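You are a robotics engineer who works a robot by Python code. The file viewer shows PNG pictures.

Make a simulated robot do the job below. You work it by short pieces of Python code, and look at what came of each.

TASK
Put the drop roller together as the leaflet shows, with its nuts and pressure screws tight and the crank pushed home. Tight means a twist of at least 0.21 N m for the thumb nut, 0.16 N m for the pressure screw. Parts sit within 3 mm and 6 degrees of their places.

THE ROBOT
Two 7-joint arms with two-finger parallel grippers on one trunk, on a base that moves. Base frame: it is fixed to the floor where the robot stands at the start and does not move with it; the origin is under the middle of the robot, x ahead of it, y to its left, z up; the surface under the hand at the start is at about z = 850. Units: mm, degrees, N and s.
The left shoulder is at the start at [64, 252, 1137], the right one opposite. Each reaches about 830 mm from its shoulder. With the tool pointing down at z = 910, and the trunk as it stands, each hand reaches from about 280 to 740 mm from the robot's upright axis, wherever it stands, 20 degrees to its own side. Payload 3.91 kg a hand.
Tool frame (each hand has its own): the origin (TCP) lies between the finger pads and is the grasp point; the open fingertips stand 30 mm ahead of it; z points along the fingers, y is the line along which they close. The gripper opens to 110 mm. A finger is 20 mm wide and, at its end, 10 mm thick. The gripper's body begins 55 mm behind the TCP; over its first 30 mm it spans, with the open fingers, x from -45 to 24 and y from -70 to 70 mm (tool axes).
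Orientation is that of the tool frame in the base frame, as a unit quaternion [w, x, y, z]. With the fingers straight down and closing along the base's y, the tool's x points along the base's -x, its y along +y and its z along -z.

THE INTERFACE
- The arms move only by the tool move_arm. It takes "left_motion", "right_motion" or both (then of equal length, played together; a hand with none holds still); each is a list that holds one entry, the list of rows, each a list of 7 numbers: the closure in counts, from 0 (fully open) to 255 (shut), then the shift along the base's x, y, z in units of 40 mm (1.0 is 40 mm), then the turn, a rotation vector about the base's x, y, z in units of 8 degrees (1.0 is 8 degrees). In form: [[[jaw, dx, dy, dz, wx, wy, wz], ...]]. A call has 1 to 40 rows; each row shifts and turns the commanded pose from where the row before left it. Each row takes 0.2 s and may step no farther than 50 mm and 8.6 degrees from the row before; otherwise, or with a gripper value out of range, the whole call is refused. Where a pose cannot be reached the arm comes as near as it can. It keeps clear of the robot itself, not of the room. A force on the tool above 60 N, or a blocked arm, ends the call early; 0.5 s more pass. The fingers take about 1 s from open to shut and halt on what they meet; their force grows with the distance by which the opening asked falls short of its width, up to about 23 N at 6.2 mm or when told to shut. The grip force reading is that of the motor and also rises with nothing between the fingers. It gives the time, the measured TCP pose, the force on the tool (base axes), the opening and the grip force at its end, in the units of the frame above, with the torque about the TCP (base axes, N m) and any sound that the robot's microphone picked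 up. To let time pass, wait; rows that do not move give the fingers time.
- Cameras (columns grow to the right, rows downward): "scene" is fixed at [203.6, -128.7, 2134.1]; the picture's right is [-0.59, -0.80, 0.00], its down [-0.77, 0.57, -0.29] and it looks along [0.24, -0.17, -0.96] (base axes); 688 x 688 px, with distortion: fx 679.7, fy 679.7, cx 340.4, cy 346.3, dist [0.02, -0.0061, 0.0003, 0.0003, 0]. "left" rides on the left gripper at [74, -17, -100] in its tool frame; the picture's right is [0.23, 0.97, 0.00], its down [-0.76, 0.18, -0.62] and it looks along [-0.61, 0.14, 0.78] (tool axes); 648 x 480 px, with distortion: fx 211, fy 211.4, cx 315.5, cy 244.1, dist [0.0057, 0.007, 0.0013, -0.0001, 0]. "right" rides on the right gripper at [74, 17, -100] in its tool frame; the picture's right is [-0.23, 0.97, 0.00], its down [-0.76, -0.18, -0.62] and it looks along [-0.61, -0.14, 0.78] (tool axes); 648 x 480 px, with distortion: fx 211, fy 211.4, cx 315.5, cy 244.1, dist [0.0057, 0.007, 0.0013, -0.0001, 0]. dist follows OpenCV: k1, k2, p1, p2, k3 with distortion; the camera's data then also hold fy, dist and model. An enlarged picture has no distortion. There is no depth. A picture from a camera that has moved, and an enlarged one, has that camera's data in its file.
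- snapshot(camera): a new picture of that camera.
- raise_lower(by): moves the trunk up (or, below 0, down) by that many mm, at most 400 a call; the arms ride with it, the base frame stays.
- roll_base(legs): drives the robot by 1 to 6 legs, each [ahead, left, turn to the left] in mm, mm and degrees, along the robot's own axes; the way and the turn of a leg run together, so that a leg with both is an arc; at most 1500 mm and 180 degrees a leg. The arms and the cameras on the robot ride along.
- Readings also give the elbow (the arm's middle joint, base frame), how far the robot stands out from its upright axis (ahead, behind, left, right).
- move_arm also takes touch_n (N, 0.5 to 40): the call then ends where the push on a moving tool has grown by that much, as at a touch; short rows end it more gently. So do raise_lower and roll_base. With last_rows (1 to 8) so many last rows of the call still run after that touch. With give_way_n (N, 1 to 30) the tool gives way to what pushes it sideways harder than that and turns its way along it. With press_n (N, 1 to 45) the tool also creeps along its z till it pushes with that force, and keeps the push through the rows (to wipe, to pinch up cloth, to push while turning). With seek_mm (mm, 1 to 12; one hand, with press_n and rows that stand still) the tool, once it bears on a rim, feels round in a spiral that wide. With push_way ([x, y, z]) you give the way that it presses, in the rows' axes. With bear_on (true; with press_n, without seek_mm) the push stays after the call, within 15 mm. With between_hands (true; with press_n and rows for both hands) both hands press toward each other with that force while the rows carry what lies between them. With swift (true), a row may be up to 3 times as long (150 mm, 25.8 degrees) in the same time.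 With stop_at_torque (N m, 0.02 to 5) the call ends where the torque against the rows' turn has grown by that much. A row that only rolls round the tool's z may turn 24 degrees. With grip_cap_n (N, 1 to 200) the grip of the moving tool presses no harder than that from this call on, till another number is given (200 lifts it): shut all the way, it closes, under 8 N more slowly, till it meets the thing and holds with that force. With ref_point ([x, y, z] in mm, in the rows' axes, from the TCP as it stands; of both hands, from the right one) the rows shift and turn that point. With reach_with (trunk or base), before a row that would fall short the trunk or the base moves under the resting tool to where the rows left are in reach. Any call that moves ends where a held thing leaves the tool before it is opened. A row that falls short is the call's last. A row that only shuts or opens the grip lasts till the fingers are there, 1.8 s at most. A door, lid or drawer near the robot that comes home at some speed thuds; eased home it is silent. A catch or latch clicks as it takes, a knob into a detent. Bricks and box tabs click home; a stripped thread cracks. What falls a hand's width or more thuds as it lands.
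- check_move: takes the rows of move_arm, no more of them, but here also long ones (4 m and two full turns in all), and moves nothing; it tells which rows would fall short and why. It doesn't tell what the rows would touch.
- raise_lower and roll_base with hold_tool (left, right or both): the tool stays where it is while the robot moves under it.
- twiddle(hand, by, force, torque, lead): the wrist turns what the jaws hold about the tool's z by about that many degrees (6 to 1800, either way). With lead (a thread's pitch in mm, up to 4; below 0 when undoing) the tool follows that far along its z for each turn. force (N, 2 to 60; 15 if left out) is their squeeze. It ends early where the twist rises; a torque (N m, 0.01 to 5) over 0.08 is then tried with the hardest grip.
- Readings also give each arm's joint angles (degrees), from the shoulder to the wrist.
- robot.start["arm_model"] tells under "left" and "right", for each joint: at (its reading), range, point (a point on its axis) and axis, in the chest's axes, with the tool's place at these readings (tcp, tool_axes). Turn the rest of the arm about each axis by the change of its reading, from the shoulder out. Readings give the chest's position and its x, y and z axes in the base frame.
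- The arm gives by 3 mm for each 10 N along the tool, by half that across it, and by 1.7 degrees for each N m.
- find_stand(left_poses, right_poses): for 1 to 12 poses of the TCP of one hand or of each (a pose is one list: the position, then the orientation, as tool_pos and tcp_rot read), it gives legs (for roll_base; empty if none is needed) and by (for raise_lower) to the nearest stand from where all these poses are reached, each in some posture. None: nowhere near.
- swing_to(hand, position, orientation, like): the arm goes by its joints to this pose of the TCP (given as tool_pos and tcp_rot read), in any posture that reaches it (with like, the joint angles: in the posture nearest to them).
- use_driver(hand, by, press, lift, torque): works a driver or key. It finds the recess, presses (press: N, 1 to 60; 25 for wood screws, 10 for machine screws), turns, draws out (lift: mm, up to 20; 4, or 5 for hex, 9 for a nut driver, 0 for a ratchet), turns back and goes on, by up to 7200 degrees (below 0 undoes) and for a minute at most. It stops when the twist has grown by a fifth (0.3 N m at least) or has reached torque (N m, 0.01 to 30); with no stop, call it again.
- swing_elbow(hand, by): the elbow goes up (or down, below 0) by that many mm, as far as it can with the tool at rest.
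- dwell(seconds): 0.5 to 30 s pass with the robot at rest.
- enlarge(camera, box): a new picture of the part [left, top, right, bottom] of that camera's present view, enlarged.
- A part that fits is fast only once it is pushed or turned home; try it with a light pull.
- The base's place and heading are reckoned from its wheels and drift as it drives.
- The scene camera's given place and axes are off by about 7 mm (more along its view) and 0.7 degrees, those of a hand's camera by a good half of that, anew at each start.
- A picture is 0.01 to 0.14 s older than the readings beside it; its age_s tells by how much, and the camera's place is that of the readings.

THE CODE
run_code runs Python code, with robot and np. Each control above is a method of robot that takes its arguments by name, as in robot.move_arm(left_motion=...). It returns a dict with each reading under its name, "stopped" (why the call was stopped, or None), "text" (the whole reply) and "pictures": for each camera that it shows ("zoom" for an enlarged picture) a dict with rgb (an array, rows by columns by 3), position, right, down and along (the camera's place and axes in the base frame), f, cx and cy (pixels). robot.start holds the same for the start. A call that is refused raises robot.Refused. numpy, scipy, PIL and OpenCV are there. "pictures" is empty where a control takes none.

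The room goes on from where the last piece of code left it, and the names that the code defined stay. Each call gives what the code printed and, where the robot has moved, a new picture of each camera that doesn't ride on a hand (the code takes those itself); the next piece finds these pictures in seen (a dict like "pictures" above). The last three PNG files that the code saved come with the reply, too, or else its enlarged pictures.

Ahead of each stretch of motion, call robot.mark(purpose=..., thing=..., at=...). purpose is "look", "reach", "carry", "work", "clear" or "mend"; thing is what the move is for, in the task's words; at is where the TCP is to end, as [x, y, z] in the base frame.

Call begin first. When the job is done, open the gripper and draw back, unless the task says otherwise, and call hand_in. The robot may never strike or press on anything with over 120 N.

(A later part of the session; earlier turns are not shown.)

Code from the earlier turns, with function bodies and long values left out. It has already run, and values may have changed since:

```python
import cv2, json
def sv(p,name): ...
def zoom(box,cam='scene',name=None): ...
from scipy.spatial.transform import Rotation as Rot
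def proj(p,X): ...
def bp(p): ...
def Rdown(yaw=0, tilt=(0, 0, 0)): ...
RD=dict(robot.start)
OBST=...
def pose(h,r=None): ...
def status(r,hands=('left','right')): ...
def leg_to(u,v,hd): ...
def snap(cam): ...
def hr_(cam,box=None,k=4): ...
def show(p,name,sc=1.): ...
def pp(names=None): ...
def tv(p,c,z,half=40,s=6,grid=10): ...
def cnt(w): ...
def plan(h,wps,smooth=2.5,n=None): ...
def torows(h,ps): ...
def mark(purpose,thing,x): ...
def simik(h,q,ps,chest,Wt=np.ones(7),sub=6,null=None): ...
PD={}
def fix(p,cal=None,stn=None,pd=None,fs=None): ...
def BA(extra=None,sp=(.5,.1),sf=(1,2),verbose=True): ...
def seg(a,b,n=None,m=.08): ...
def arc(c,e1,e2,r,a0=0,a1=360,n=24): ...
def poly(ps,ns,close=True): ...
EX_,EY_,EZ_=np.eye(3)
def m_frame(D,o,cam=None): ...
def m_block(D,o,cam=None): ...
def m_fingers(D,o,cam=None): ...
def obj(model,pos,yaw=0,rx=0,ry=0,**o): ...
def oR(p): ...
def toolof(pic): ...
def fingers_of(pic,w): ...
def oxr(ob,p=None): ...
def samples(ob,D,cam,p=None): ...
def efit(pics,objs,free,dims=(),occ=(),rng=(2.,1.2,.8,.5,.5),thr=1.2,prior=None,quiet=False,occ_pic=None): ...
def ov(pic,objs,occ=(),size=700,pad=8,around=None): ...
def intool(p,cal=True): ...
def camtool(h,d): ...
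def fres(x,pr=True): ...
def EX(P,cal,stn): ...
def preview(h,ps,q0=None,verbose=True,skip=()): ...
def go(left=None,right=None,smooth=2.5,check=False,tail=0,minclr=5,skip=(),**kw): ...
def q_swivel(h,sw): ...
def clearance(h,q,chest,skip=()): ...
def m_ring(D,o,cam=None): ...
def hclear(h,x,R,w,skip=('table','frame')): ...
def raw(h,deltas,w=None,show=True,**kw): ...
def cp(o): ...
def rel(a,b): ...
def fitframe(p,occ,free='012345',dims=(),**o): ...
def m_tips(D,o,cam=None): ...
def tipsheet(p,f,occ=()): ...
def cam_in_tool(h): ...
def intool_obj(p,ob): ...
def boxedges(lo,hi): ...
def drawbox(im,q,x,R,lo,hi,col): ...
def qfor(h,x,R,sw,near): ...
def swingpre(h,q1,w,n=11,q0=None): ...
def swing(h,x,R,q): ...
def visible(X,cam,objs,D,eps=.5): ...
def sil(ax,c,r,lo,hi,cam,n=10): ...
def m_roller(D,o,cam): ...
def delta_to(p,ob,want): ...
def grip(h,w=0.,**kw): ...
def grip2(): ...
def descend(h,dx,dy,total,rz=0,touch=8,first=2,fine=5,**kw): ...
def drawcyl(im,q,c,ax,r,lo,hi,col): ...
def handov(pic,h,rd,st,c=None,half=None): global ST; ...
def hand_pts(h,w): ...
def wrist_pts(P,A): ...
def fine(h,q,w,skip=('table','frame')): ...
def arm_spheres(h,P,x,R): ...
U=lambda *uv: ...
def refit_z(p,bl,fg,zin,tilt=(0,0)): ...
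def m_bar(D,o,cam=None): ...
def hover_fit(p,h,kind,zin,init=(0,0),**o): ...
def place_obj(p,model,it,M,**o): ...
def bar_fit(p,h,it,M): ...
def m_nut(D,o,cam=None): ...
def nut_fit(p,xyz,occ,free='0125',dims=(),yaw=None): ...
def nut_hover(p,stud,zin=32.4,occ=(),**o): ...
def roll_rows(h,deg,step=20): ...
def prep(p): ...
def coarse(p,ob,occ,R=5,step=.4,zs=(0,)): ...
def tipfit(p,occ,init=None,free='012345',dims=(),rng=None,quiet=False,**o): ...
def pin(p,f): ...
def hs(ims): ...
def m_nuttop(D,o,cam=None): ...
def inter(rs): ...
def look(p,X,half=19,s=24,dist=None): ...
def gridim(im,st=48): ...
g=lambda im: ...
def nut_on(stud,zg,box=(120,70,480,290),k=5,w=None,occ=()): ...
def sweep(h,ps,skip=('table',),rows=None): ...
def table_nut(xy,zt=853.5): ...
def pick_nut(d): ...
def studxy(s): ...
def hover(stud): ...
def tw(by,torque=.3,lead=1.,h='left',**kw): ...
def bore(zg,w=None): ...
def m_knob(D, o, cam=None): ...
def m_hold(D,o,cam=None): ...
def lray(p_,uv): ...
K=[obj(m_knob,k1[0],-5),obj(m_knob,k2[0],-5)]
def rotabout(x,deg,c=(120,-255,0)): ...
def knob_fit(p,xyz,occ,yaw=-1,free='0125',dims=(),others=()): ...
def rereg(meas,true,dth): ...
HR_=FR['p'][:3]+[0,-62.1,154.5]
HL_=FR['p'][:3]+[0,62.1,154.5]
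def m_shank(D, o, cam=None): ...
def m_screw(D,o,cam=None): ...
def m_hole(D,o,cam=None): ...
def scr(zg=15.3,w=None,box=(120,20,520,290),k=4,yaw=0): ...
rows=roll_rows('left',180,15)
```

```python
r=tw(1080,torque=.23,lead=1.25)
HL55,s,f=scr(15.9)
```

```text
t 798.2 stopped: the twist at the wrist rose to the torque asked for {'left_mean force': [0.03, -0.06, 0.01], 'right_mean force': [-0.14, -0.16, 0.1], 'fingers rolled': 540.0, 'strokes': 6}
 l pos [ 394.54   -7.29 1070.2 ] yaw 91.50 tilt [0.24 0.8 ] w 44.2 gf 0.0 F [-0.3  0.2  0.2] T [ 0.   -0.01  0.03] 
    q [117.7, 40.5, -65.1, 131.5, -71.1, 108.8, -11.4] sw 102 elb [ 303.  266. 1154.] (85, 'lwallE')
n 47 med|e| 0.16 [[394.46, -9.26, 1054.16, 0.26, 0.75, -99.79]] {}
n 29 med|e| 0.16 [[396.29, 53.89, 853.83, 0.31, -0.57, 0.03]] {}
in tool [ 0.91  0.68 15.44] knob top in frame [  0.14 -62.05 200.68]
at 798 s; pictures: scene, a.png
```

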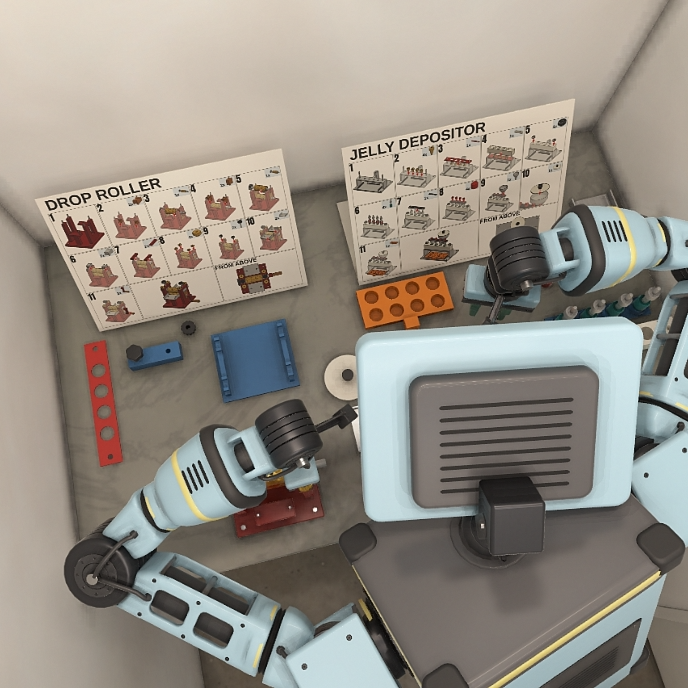

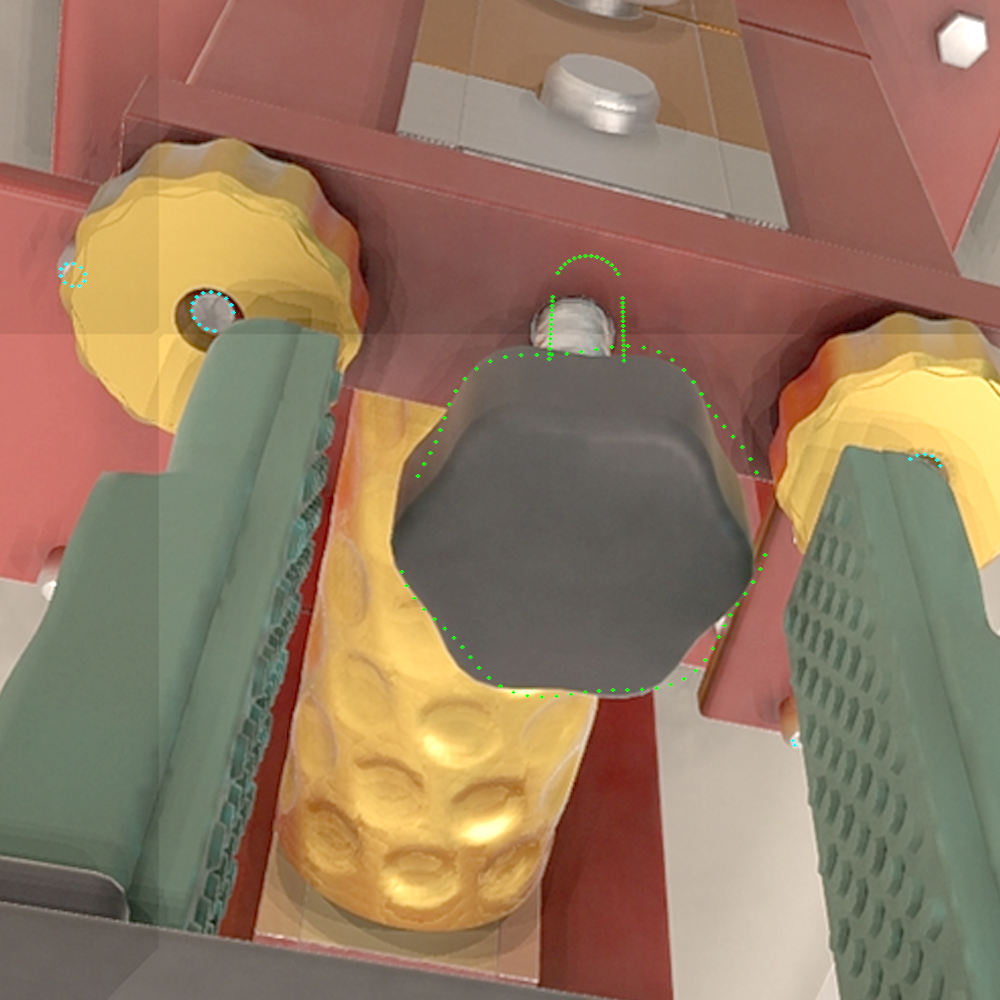

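```python
x0=pose('left')[0]
OBST['knobs']=lambda P: np.minimum.reduce([np.hypot(np.maximum(np.hypot(P[:,0]-395.6,P[:,1]-v)-16,0),np.maximum(P[:,2]-1053,0)) for v in KNOBV]); KNOBV=[-7.5]
wps=[(x0+[0,0,26],None,None,18),((470,70,1098),Rdown(125),46),((600,195,1060),Rdown(170),46),((672,246,1000),Rdown(180),46),((680.3,250.9,952),None,46,22)]
ps=go(left=wps,smooth=2,check=True); sw=sweep('left',ps['left']); print([ (o[1],o[3][0][:2]) for o in sw])
assert min(o[3][0][0] for o in sw[2:])>6
mark('reach','pressure screw',(680,251,928)); go(left=wps,smooth=2)
HL56=hr_('left',[240,120,440,280],5); p=HL56; fg=fingers_of(p,46)
k=knob_fit(p,K[1]['p'][:3],[fg]); print(intool_obj(p,k)[0]); sv(ov(p,[k],[fg],800,pad=150),'a.png')
```

```text
pre l: 20 rows; min clr (62, 'frameE') row 19 ; margins [49, 45, 68, 13, 64, 3, 160] err 0.0 ; end q [114, 22, -79, 34, -100, 94, -6] sw 101
every row is in reach
[([395, -7, 1075], (4.7, 'knobs')), ([396, -6, 1086], (6.3, 'knobs')), ([403, 2, 1095], (11.9, 'knobs')), ([418, 17, 1097], (13.9, 'knobs')), ([434, 33, 1097], (15.9, 'knobs')), ([450, 50, 1098], (32.0, 'knobs')), ([467, 67, 1097], (46.9, 'frame')), ([486, 85, 1093], (44.2, 'frame')), ([506, 105, 1087], (49.1, 'frame')), ([527, 125, 1081], (63.2, 'frame')), ([548, 145, 1075], (82.5, 'frame')), ([569, 165, 1069], (104.5, 'frame')), ([589, 184, 1062], (128.2, 'frame')), ([611, 203, 1050], (119.4, 'screws')), ([634, 219, 1031], (97.2, 'screws')), ([657, 235, 1012], (77.0, 'screws')), ([671, 245, 992], (57.1, 'screws')), ([677, 249, 972], (36.7, 'screws')), ([679, 250, 957], (22.2, 'screws')), ([680, 251, 952], (17.0, 'screws'))]
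 pre l: 20 rows; min clr (62, 'frameE') row 19 ; margins [49, 45, 68, 13, 64, 3, 160] err 0.0 ; end q [114, 22, -79, 34, -100, 94, -6] sw 101
t 802.7 stopped: None {"left joints allow a turn about the tool's z of": [160.0, -180.0]}
 l pos [679.99 249.28 950.8 ] yaw 179.99 tilt [-0.16  0.2 ] w 45.4 gf 0.1 F [ 0.52  0.55 -0.3 ] T [-0.    0.03 -0.01] 
    q [117.0, 22.0, -91.8, 32.7, -88.3, 89.9, -6.5] sw 88 elb [ 379.  185. 1142.] (69, 'frameE')
n 62 med|e| 0.05 [[680.24, 250.98, 912.95, 0.0, 0.0, -0.01]] {}
[-0.72 -2.28 39.19]
at 803 s; pictures: scene, a.png
```

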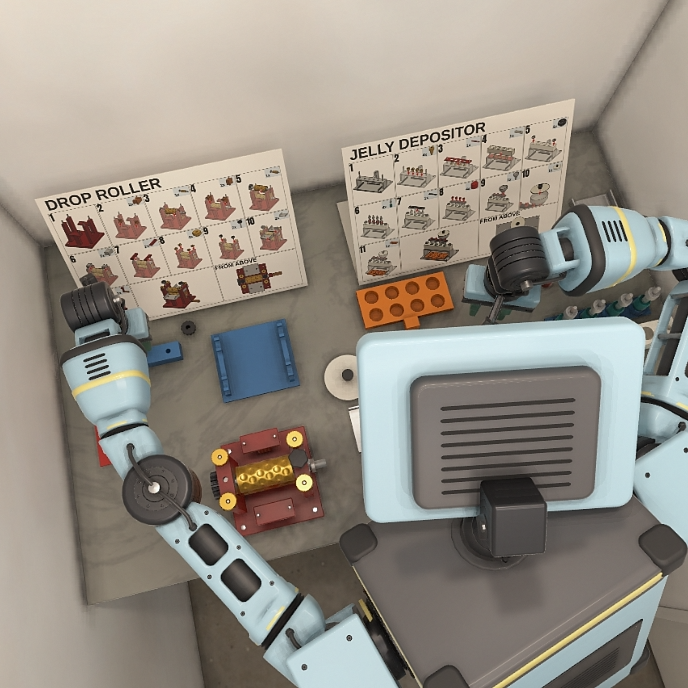

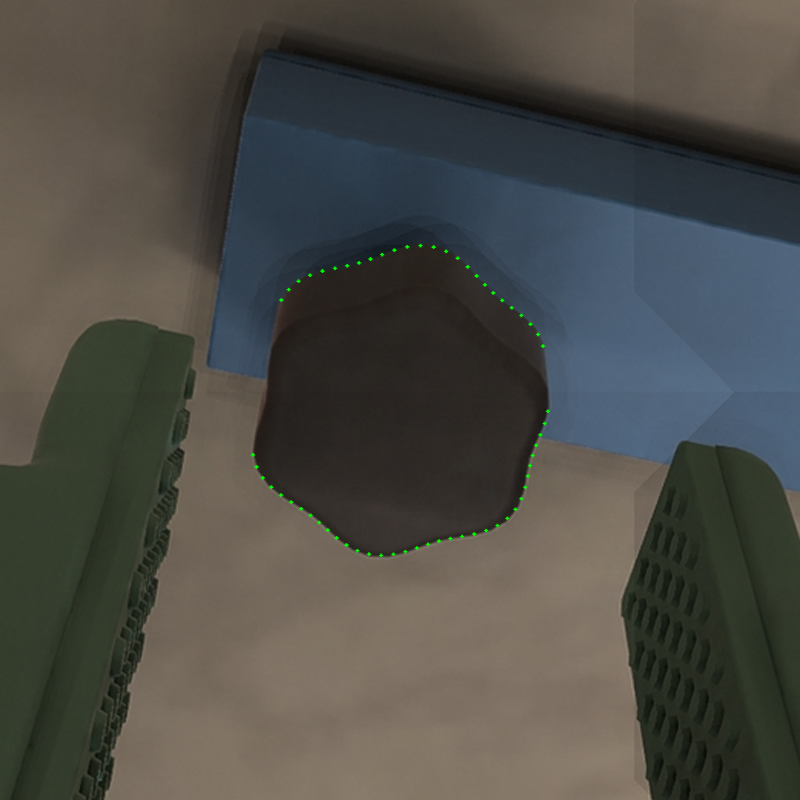

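```python
d=delta_to(p,k,[.6,0,15.]); print(d)
r=raw('left',[(d[0],d[1],-4),(0,0,d[2]*.45),(0,0,d[2]*.55+4)],w=42.,show=False); grip('left',0.); assert 27<RD['left_gripper_width']<30
x0=pose('left')[0]; HLc=HL_+[1.0,0,1.3]; zt=74.
mark('carry','pressure screw',HLc+[0,0,66])
wps=[(x0+[0,0,40],None,None,12),((655,235,1035),None,None),((530,185,1116),None,None),((430,140,1116),None,None),(HLc+[2,3,zt+28],None,None,28),(HLc+[0,0,zt+5],None,None,12)]
ps=go(left=wps,smooth=2,check=True); print([(p_[0].round().astype(int).tolist(),round(float(OBST['frame'](np.array([p_[0]-[0,0,zt]]))[0]))) for p_ in ps['left']])
```

```text
[ -1.4    2.22 -24.19]
t 804.1 stopped: None {'left_mean force': [0.47, 0.17, 0.09], 'right_mean force': [0.4, -0.16, -0.3], "left joints allow a turn about the tool's z of": [160.0, -180.0]}
 l pos [679.65 251.31 926.3 ] yaw 179.99 tilt [-0.18  0.31] w 28.1 gf 22.9 F [-0.17  0.14 -0.1 ] T [ 0.02 -0.01 -0.02] 
    q [114.9, 22.0, -91.9, 32.4, -88.7, 87.7, -6.8] sw 88 elb [ 379.  185. 1130.] (58, 'frameE')
 pre l: 19 rows; min clr (38, 'lwallE') row 17 ; margins [34, 45, 55, 18, 75, 8, 124] err 0.0 ; end q [134, 63, -84, 126, -70, 103, 48] sw 95
every row is in reach
[([680, 251, 929], 264), ([680, 251, 937], 264), ([680, 251, 949], 264), ([679, 251, 961], 263), ([673, 247, 983], 257), ([663, 240, 1012], 244), ([645, 231, 1038], 224), ([620, 221, 1058], 197), ([593, 210, 1075], 168), ([565, 199, 1093], 139), ([538, 188, 1108], 110), ([508, 175, 1115], 80), ([477, 161, 1116], 50), ([446, 147, 1116], 27), ([420, 133, 1113], 19), ([403, 123, 1106], 12), ([398, 118, 1097], 3), ([397, 117, 1089], 0), ([397, 117, 1086], 0)]
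at 804 s; pictures: scene
```

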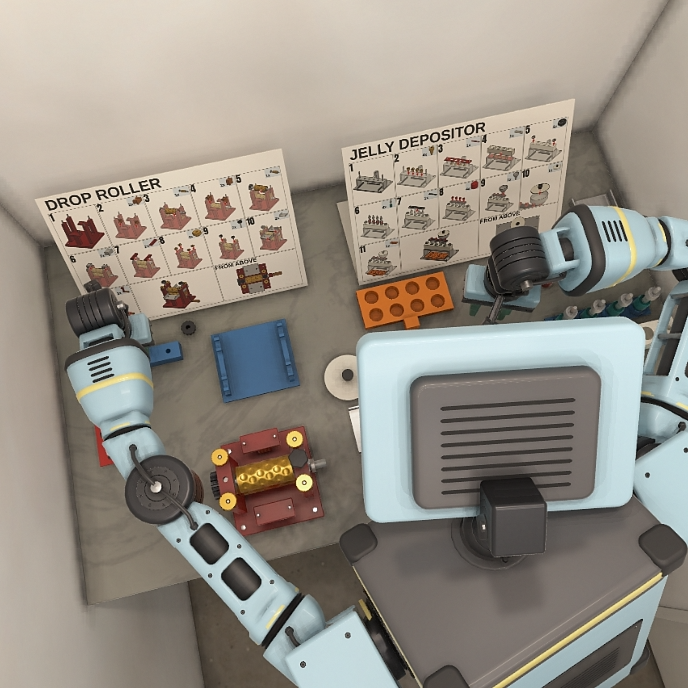

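```python
go(left=wps,smooth=2)
HL57=hr_('left',[200,20,560,290],4); p=HL57; fg=fingers_of(p,28.1); s=place_obj(p,m_screw,[.6,0,15.3],np.diag([1.,-1,-1]))
efit([p],[s],['0125'],occ=[fg],rng=(1.2,.8,.5,.4)); print(intool_obj(p,s)[0])
kocc=obj(m_nut,s['p'][:3]+[0,0,-11],N=12); kocc2=obj(m_nut,HR_+[0,0,37],N=12); f=tipfit(p,[fg,s,kocc,kocc2]); sv(tipsheet(p,f,[fg,s,kocc,kocc2]),'b.png')
print('knob',rel(s,f)[0]-[1.0,62.1,155.8])
def tipview(p,f,s,hole):
    z=hr_('left',[290,140,360,200],8); PD[z['id']]=np.zeros(6); Hc=f['p'][:3]+oR(f['p'])@hole
    L=look(z,Hc,half=9,s=50); im=g(L['rgb'])
    for u in proj(L,arc(Hc,EX_,EY_,4.5,n=48)[0]): cv2.circle(im,(int(u[0]),int(u[1])),2,(0,255,0),-1)
    for u in proj(L,arc(s['p'][:3]+oR(s['p'])@[0,0,-56.2],EX_,EY_,3.9,n=48)[0]): cv2.circle(im,(int(u[0]),int(u[1])),2,(255,0,255),-1)
    return gridim(im,50)
sv(hs([tipview(p,f,s,[1.0,62.1,155.8]),g(ov(p,[s,f],[fg],900))]),'a.png')
```

```text
pre l: 19 rows; min clr (38, 'lwallE') row 17 ; margins [34, 45, 55, 18, 75, 8, 124] err 0.0 ; end q [134, 63, -84, 126, -70, 103, 48] sw 95
t 808.3 stopped: None {"left joints allow a turn about the tool's z of": [220.0, -130.0]}
 l pos [ 396.02  118.12 1085.9 ] yaw 179.99 tilt [-0.18  0.31] w 28.1 gf 23.0 F [-0.52 -0.55  0.8 ] T [-0.01 -0.04 -0.03] 
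    q [135.8, 63.5, -85.3, 125.7, -69.6, 102.6, 47.6] sw 94 elb [ 176.  319. 1199.] (37, 'lwallE')
n 87 med|e| 0.11 [[398.34, 116.99, 1070.77, -0.07, 0.22, 0.21]] {}
[ 0.45 -0.41 14.53]
n 78 med|e| 0.06 [[394.45, 52.69, 850.7, 0.15, 0.19, 0.0]] {}
knob [ 2.18  2.77 64.12]
at 808 s; pictures: scene, b.png, a.png
```

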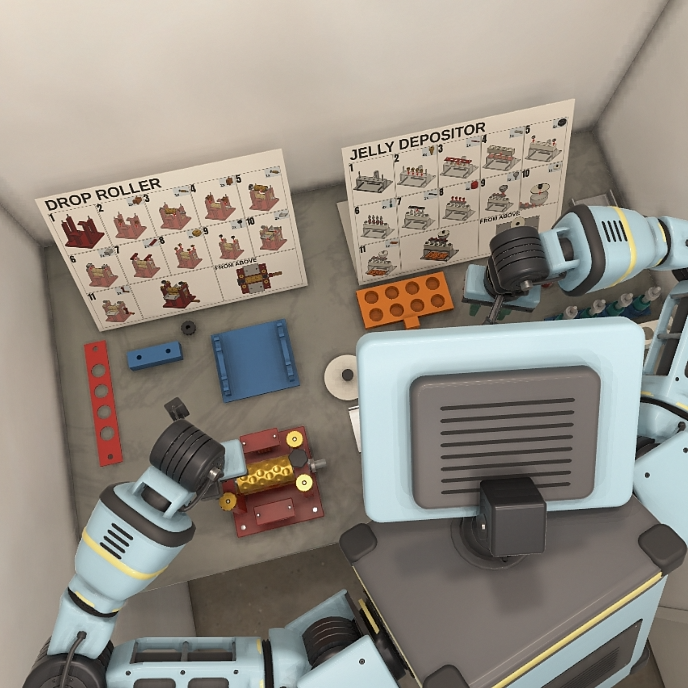

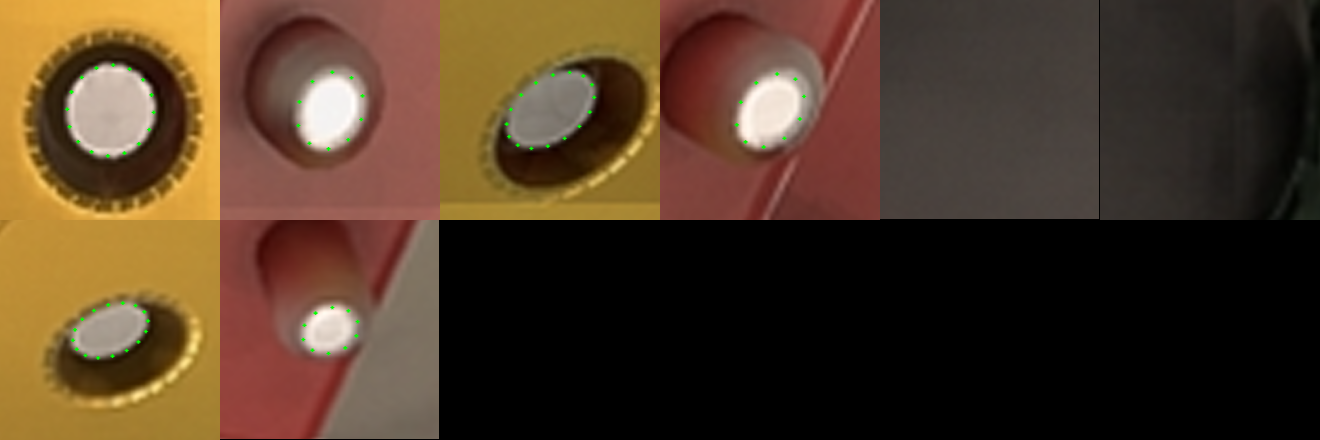

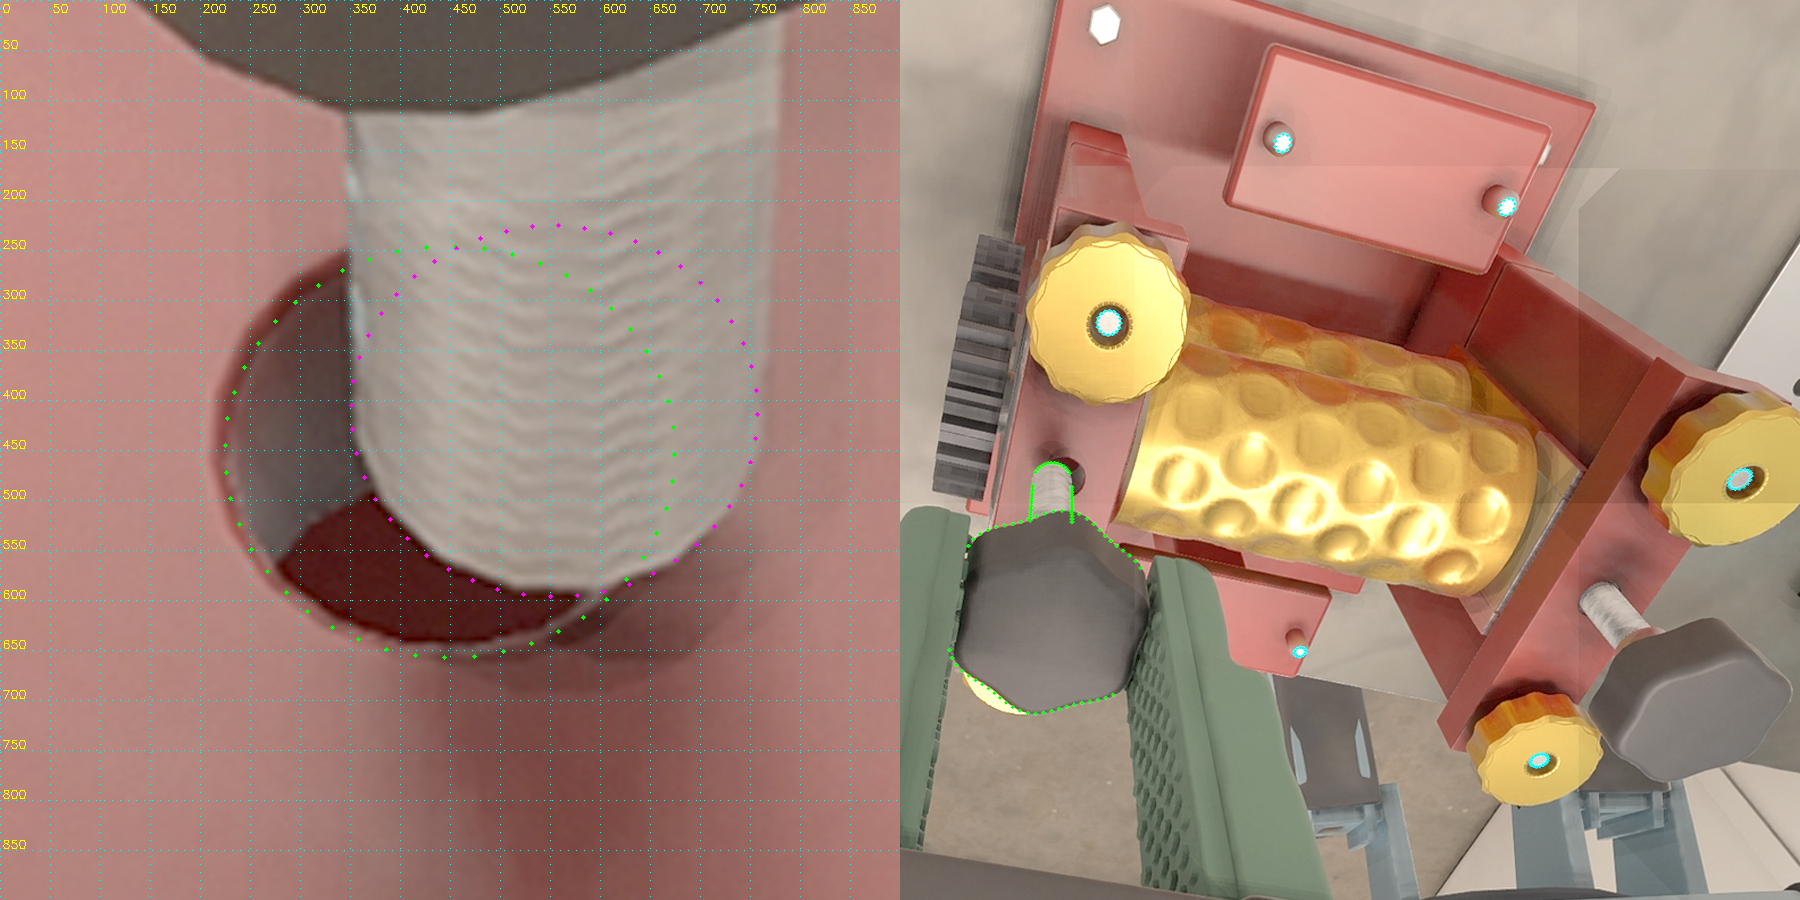

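```python
mark('carry','pressure screw',pose('left')[0]+[-1.4,-2.6,-13])
r=descend('left',-1.4,-2.6,16.,touch=5,first=1,fine=7.5)
HL58,s,f=scr(14.6,box=(200,20,560,290))
```

```text
t 810.7 stopped: stopped in row 9 (left hand): the force on the tool changed by as much as was asked; the commanded pose now lies on the row's line, as far along as the tool got {"left joints allow a turn about the tool's z of": [220.0, -120.0], 'stopped in row 9 (left hand)': "the force on the tool changed by as much as was asked; the commanded pose now lies on the row's line, as far along as the tool got"}
 l pos [ 395.33  116.19 1074.  ] yaw 179.99 tilt [-0.16  0.2 ] w 28.1 gf 23.1 F [ 0.02  0.45 -0.2 ] T [ 0.02 -0.07  0.01] 
    q [134.3, 63.9, -85.7, 127.1, -71.0, 101.3, 48.2] sw 94 elb [ 175.  319. 1194.] (37, 'lwallE')
went down 11.9 of 16.0
n 50 med|e| 0.05 [[395.9, 115.08, 1057.87, -0.04, 0.18, -0.01]] {}
n 81 med|e| 0.06 [[393.32, 53.43, 850.7, 0.16, 0.18, -0.1]] {}
in tool [ 0.35 -0.12 14.97] knob top in frame [  1.84  62.23 207.01]
at 811 s; pictures: scene, a.png
```

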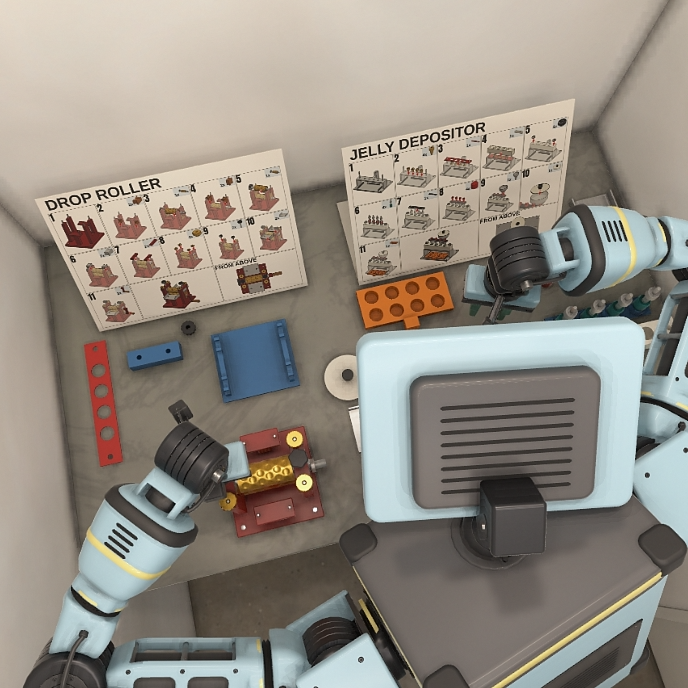

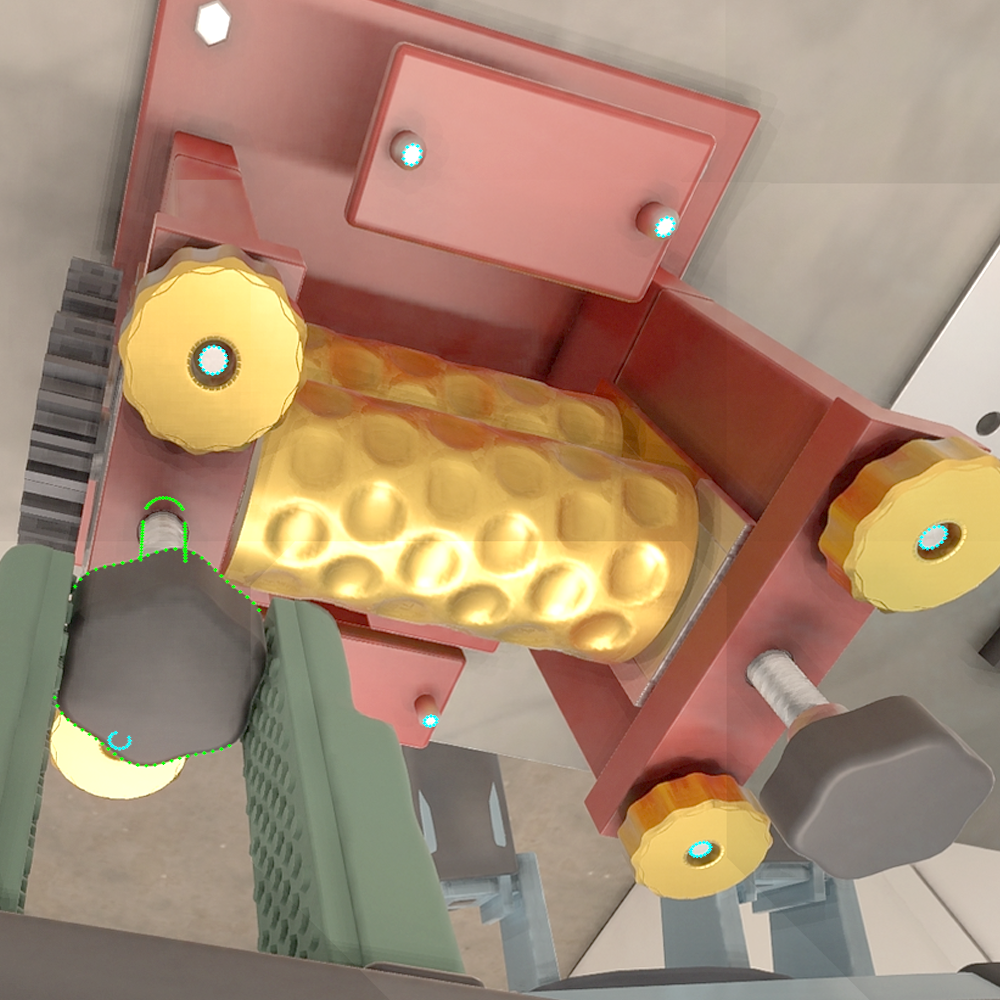

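```python
mark('work','pressure screw',pose('left')[0]+[0,0,-5])
r=raw('left',roll_rows('left',180,15),press_n=4)
assert not r['stopped']
r=tw(720,torque=.23,lead=1.25)
HL59,s,f=scr(15.3)
```

```text
t 813.6 stopped: None {"left joints allow a turn about the tool's z of": [40.0, -300.0]}
 l pos [ 394.3   115.31 1072.9 ] yaw -0.01 tilt [-0.07  0.34] w 28.1 gf 22.6 F [-0.03  1.84  3.3 ] T [ 0.23 -0.04  0.08] 
    q [116.3, 61.8, -64.9, 127.2, -73.9, 109.9, -129.1] sw 103 elb [ 192.  320. 1151.] (36, 'lwallE')
t 858.0 stopped: None {'left_mean force': [0.66, 0.64, -0.14], 'right_mean force': [0.01, -0.3, 0.15], 'fingers rolled': 720.0, 'strokes': 5}
 l pos [ 394.6   115.87 1070.8 ] yaw -0.48 tilt [0.47 0.56] w 44.8 gf 0.0 F [-0.53  0.21  0.5 ] T [ 0.03 -0.02  0.01] 
    q [106.1, 59.0, -54.1, 127.5, -76.6, 115.2, -127.9] sw 109 elb [ 205.  316. 1126.] (36, 'lwallE')
n 62 med|e| 0.06 [[394.83, 113.87, 1055.45, 0.28, 0.71, 180.4]] {}
n 81 med|e| 0.05 [[394.74, 51.31, 851.96, -0.24, -0.0, -0.03]] {}
in tool [ 0.3   0.18 14.72] knob top in frame [  0.06  61.7  203.75]
at 858 s; pictures: scene, a.png
```

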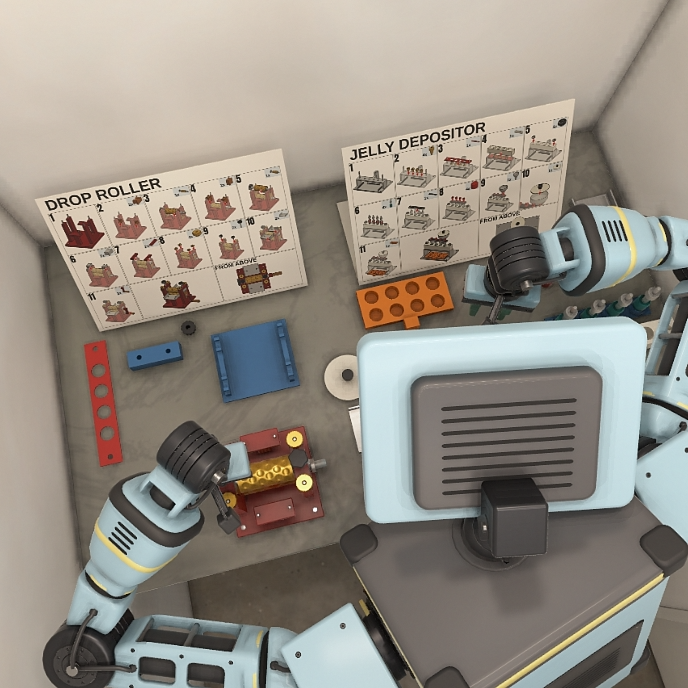

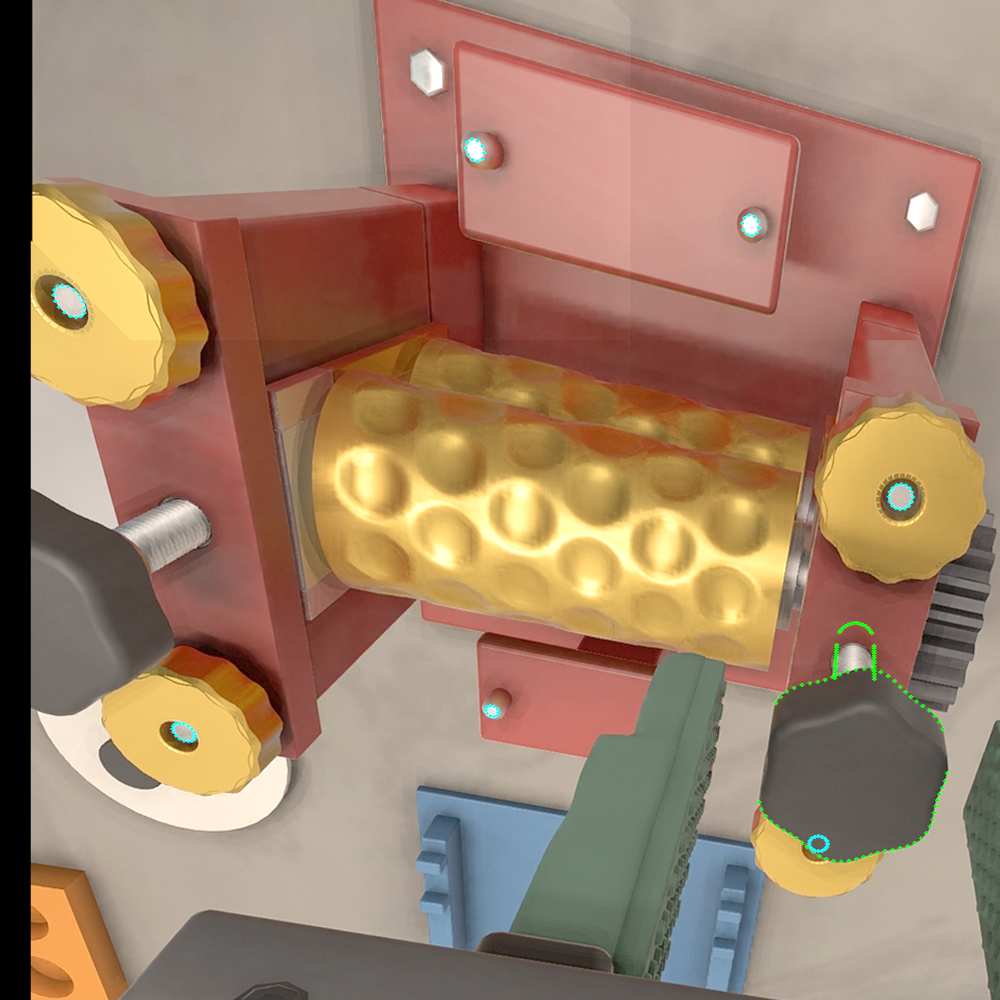

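```python
r=tw(1080,torque=.23,lead=1.25)
HL60=hr_('left',[0,0,648,330],4); sv(cv2.resize(g(HL60['rgb']),None,fx=.72,fy=.72,interpolation=cv2.INTER_AREA),'a.png')
p=HL60; fg=fingers_of(p,44.5); best=None
for yw in (0,15,30,45):
    s=place_obj(p,m_knob,[0,0,15],np.diag([1.,-1,-1])@Rot.from_euler('z',yw,degrees=True).as_matrix()); efit([p],[s],['0125'],occ=[fg],rng=(2.5,1.5,1,.7,.5,.4),prior=[3,3,3,10]); print(intool_obj(p,s)[0])
```

```text
t 906.7 stopped: the twist at the wrist rose to the torque asked for {'left_mean force': [0.08, -0.1, -0.13], 'right_mean force': [-0.08, 0.17, 0.22], 'fingers rolled': 512.0, 'strokes': 6}
 l pos [ 394.95  115.81 1069.9 ] yaw 48.71 tilt [0.42 0.59] w 44.3 gf 0.1 F [-0.39  0.16  0.3 ] T [0.01 0.03 0.01] 
    q [105.4, 58.8, -53.6, 127.5, -77.1, 115.4, -78.7] sw 109 elb [ 206.  316. 1124.] (36, 'lwallE')
n 65 med|e| 0.09 [[394.78, 113.85, 1052.64, 0.31, 0.65, -114.61]] {}
[ 0.92 -0.1  14.53]
n 65 med|e| 0.09 [[394.9, 114.08, 1052.21, 0.31, 0.65, -114.64]] {}
[ 0.66 -0.04 14.95]
n 65 med|e| 0.09 [[394.9, 114.03, 1052.29, 0.31, 0.65, -112.93]] {}
[ 0.69 -0.07 14.87]
n 40 med|e| 0.22 [[393.82, 111.97, 1054.86, 0.31, 0.65, -95.19]] {}
[ 2.97 -0.58 12.3 ]
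at 907 s; pictures: scene, a.png
```

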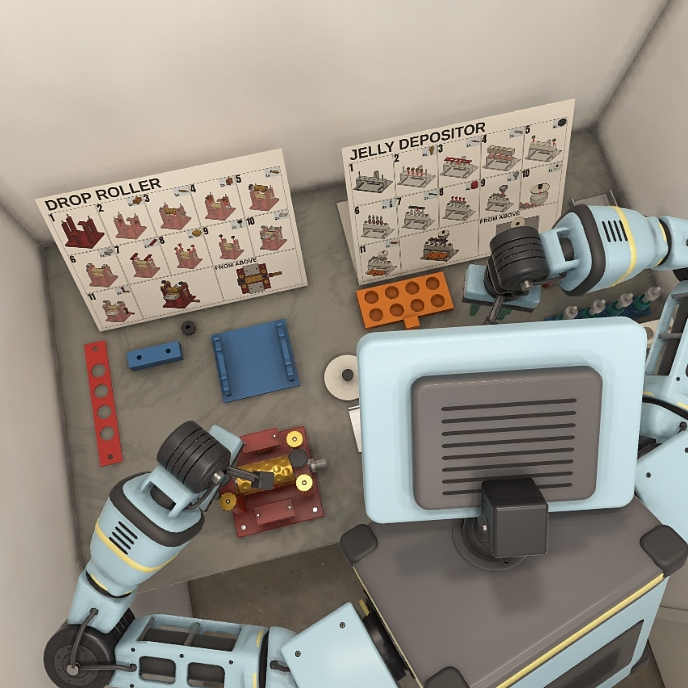

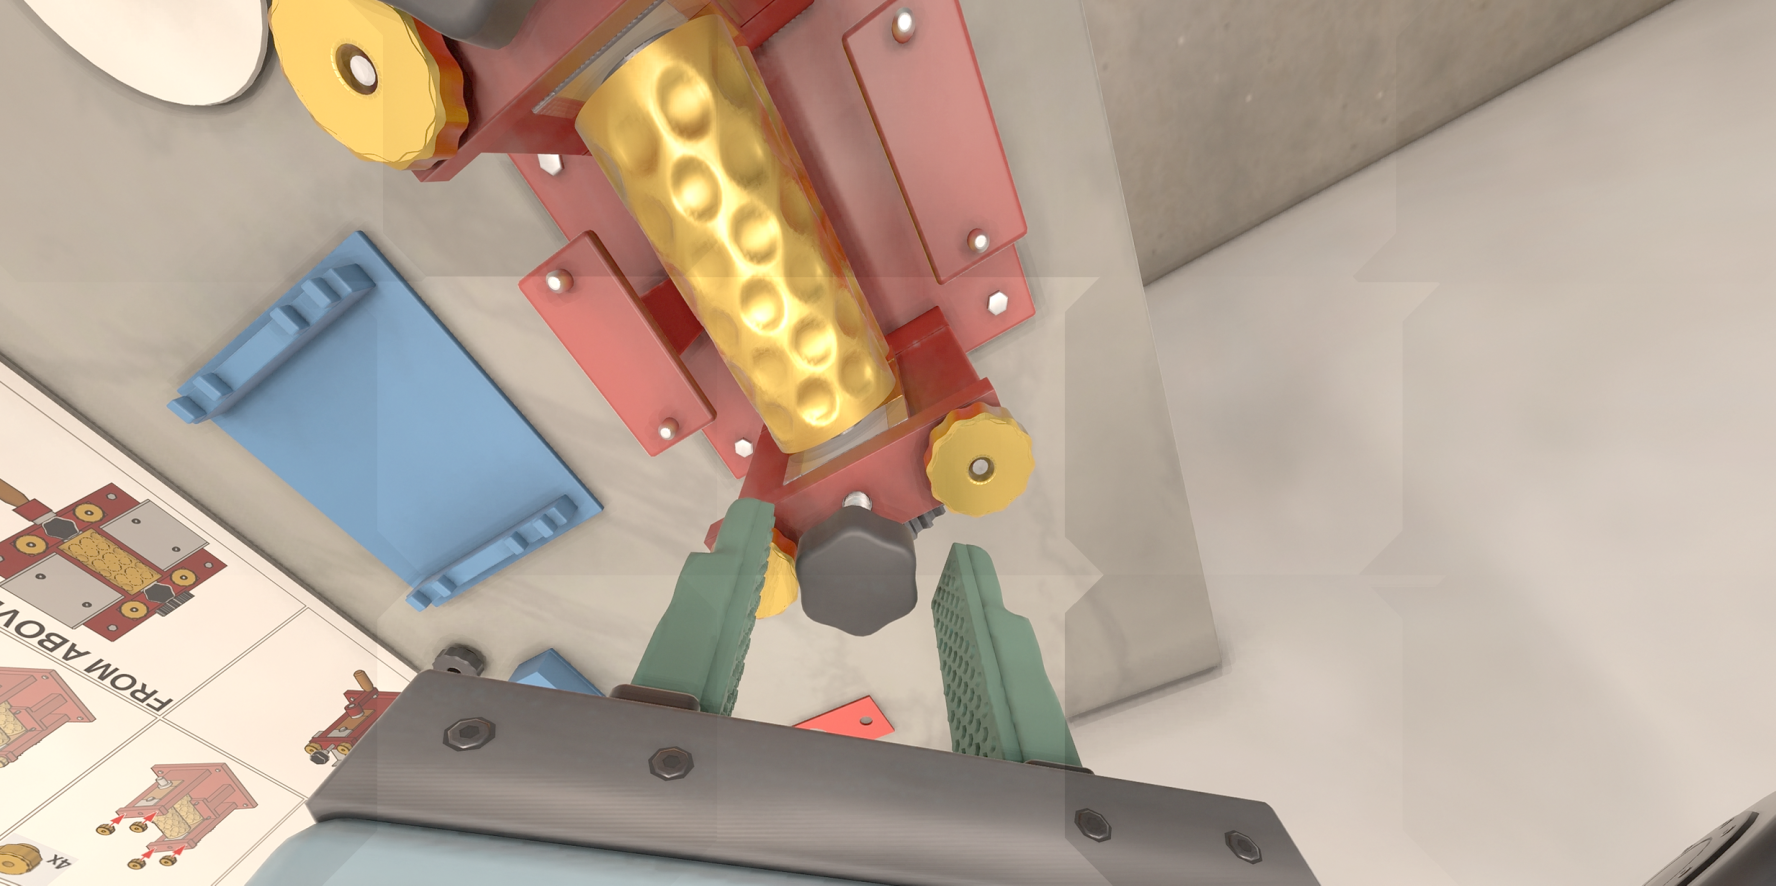

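```python
LF=hr_('scene',[90,195,310,335],6)
def warp_leaf(p,c,half,s):
    q=bp(p); ey=np.array([np.cos(np.radians(60)),0,np.sin(np.radians(60))]); ex=np.array([0,-1.,0]); O=np.array([758,c[0],850.5])+ey*c[1]
    a=np.arange(int(2*half[0]*s))/s-half[0]; b=half[1]-np.arange(int(2*half[1]*s))/s; A,Bb=np.meshgrid(a,b); P=O+A.reshape(-1,1)*ex+Bb.reshape(-1,1)*ey
    uv=proj(q,P).astype(np.float32).reshape(A.shape+(2,)); return cv2.remap(q['rgb'],uv[...,0],uv[...,1],cv2.INTER_CUBIC)
sv(warp_leaf(LF,(115,95),(210,95),4.6),'a.png')
z1=zoom([225,255,290,305],'scene'); z2=zoom([245,215,300,270],'scene')
sv(hs([z1['rgb'],z2['rgb']]),'b.png')
```

```text
at 907 s; pictures: a.png, b.png
```

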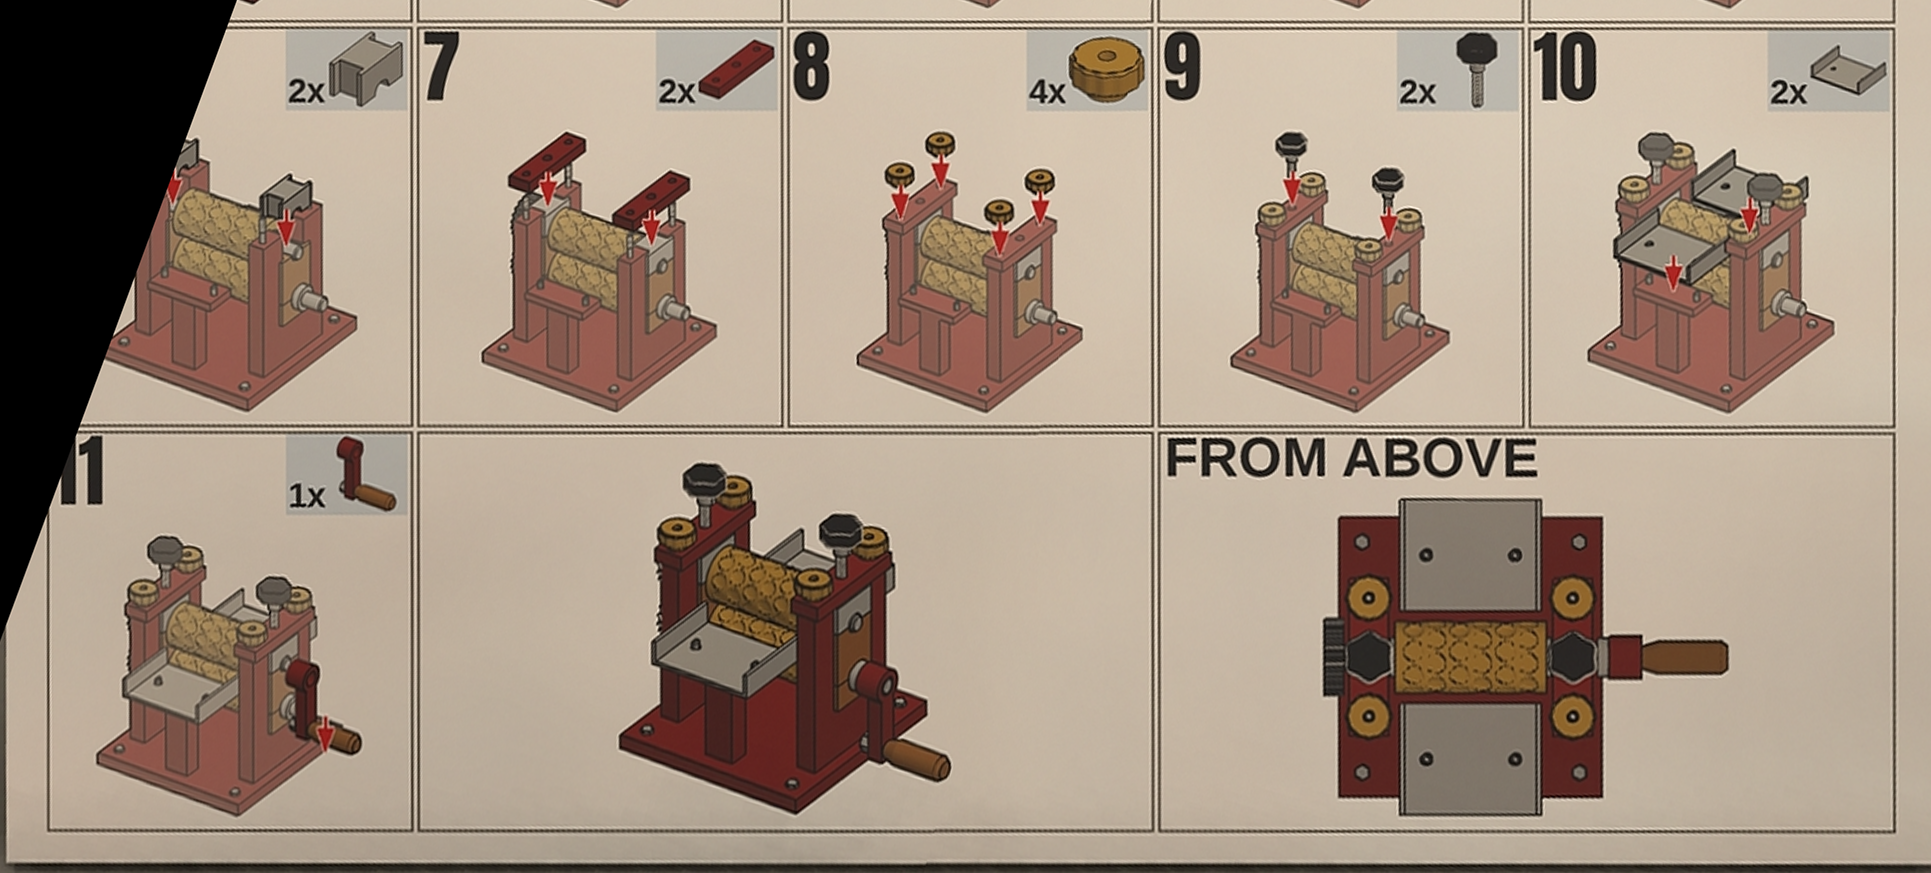

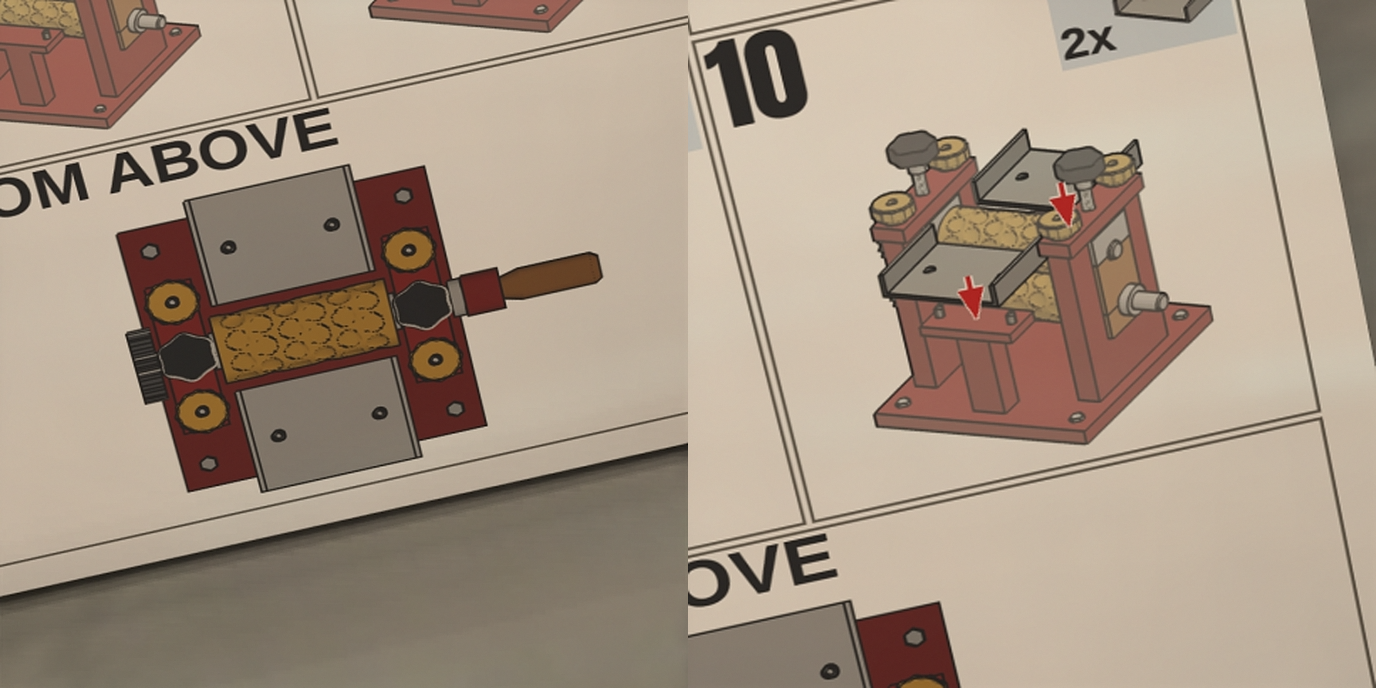

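```python
def sees(X,minres=0):
    out=[]
    for nme,p_ in list(globals().items()):
        if isinstance(p_,dict) and 'rgb' in p_ and 'cam' in p_ and 'st' in p_ and nme not in('p','p_','q','z','r_'):
            q=bp(p_); d=np.array(X,float)-q['position']
            if d@q['along']<10: continue
            uv=proj(q,np.array([X],float))[0]; H,W_=p_['rgb'].shape[:2]
            if 0<uv[0]<W_ and 0<uv[1]<H and q['f']/(d@q['along'])>minres: out.append((nme,round(np.degrees(np.arctan2(-d[2],np.hypot(d[0],d[1])))),round(np.degrees(np.arctan2(d[1],d[0]))),round(float(q['f']/(d@q['along'])),1)))
    return out
print('crank',sees((662,-580,880),1)); print('trayB',sees((779,-710,855),1)); print('trayA',sees((450,-149,855),1.5))
def sheet(names,X,half,px=470,cols=4):
    ims=[]
    for nme in names:
        im=g(look(globals()[nme],X,half=half,s=px/2/half)['rgb'])[:px,:px]; im=np.pad(im,((0,px-im.shape[0]),(0,px-im.shape[1]),(0,0))); cv2.putText(im,nme,(4,18),0,.6,(255,0,0),2); ims.append(im)
    while len(ims)%cols: ims.append(ims[0]*0)
    return np.vstack([np.hstack(ims[i:i+cols]) for i in range(0,len(ims),cols)])
sv(sheet([s_[0] for s_ in sees((662,-580,880),1)][:12],(662,-585,880),60),'a.png'); sv(sheet([s_[0] for s_ in sees((779,-710,855),1)][:12],(779,-710,858),85),'b.png')
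```

```text
crank [('HS0', 61, -52, 2.5), ('HR0', 44, -54, 2.1), ('HR1', 58, -62, 2.2), ('HR2', 52, -55, 4.6), ('HR19', 55, 127, 2.1), ('HR45', 44, -57, 2.1)]
trayB [('HS0', 56, -51, 2.4), ('HR0', 37, -53, 1.8), ('HR1', 47, -57, 2.0), ('HR2', 35, -51, 3.5), ('HR19', 85, 85, 2.5), ('HR45', 33, -54, 1.6)]
trayA [('HS0', 79, -28, 2.6), ('HR0', 81, 18, 2.4), ('hr', 74, -74, 2.9), ('HR1', 70, 114, 2.1), ('HL7', 26, -83, 2.0), ('HR8', 55, -51, 2.6), ('HR14', 57, -51, 2.5), ('HR17', 42, -82, 2.3), ('HR22', 66, -101, 3.8), ('HL25', 49, -90, 2.6), ('HR26', 22, -107, 2.2), ('HR28', 52, -44, 2.6), ('HL29', 48, -87, 3.0), ('HL31', 44, -58, 2.4), ('HL32', 44, -58, 1.8), ('HL33', 44, -58, 3.6), ('HL34', 43, -59, 3.1), ('HL36', 44, -57, 3.4), ('HL39', 42, -84, 1.8), ('HL41', 62, -111, 2.8), ('HL43', 65, -86, 3.5), ('HL45', 39, -120, 2.7), ('HL49', 65, -99, 2.8), ('HL50', 65, -98, 2.9), ('HL52', 64, -98, 2.9), ('HL53', 61, -43, 2.7), ('HL54', 61, -43, 2.7), ('HL57', 50, -95, 2.6), ('HL58', 49, -95, 2.7), ('HL59', 49, -62, 2.8)]
at 907 s; pictures: a.png, b.png
```

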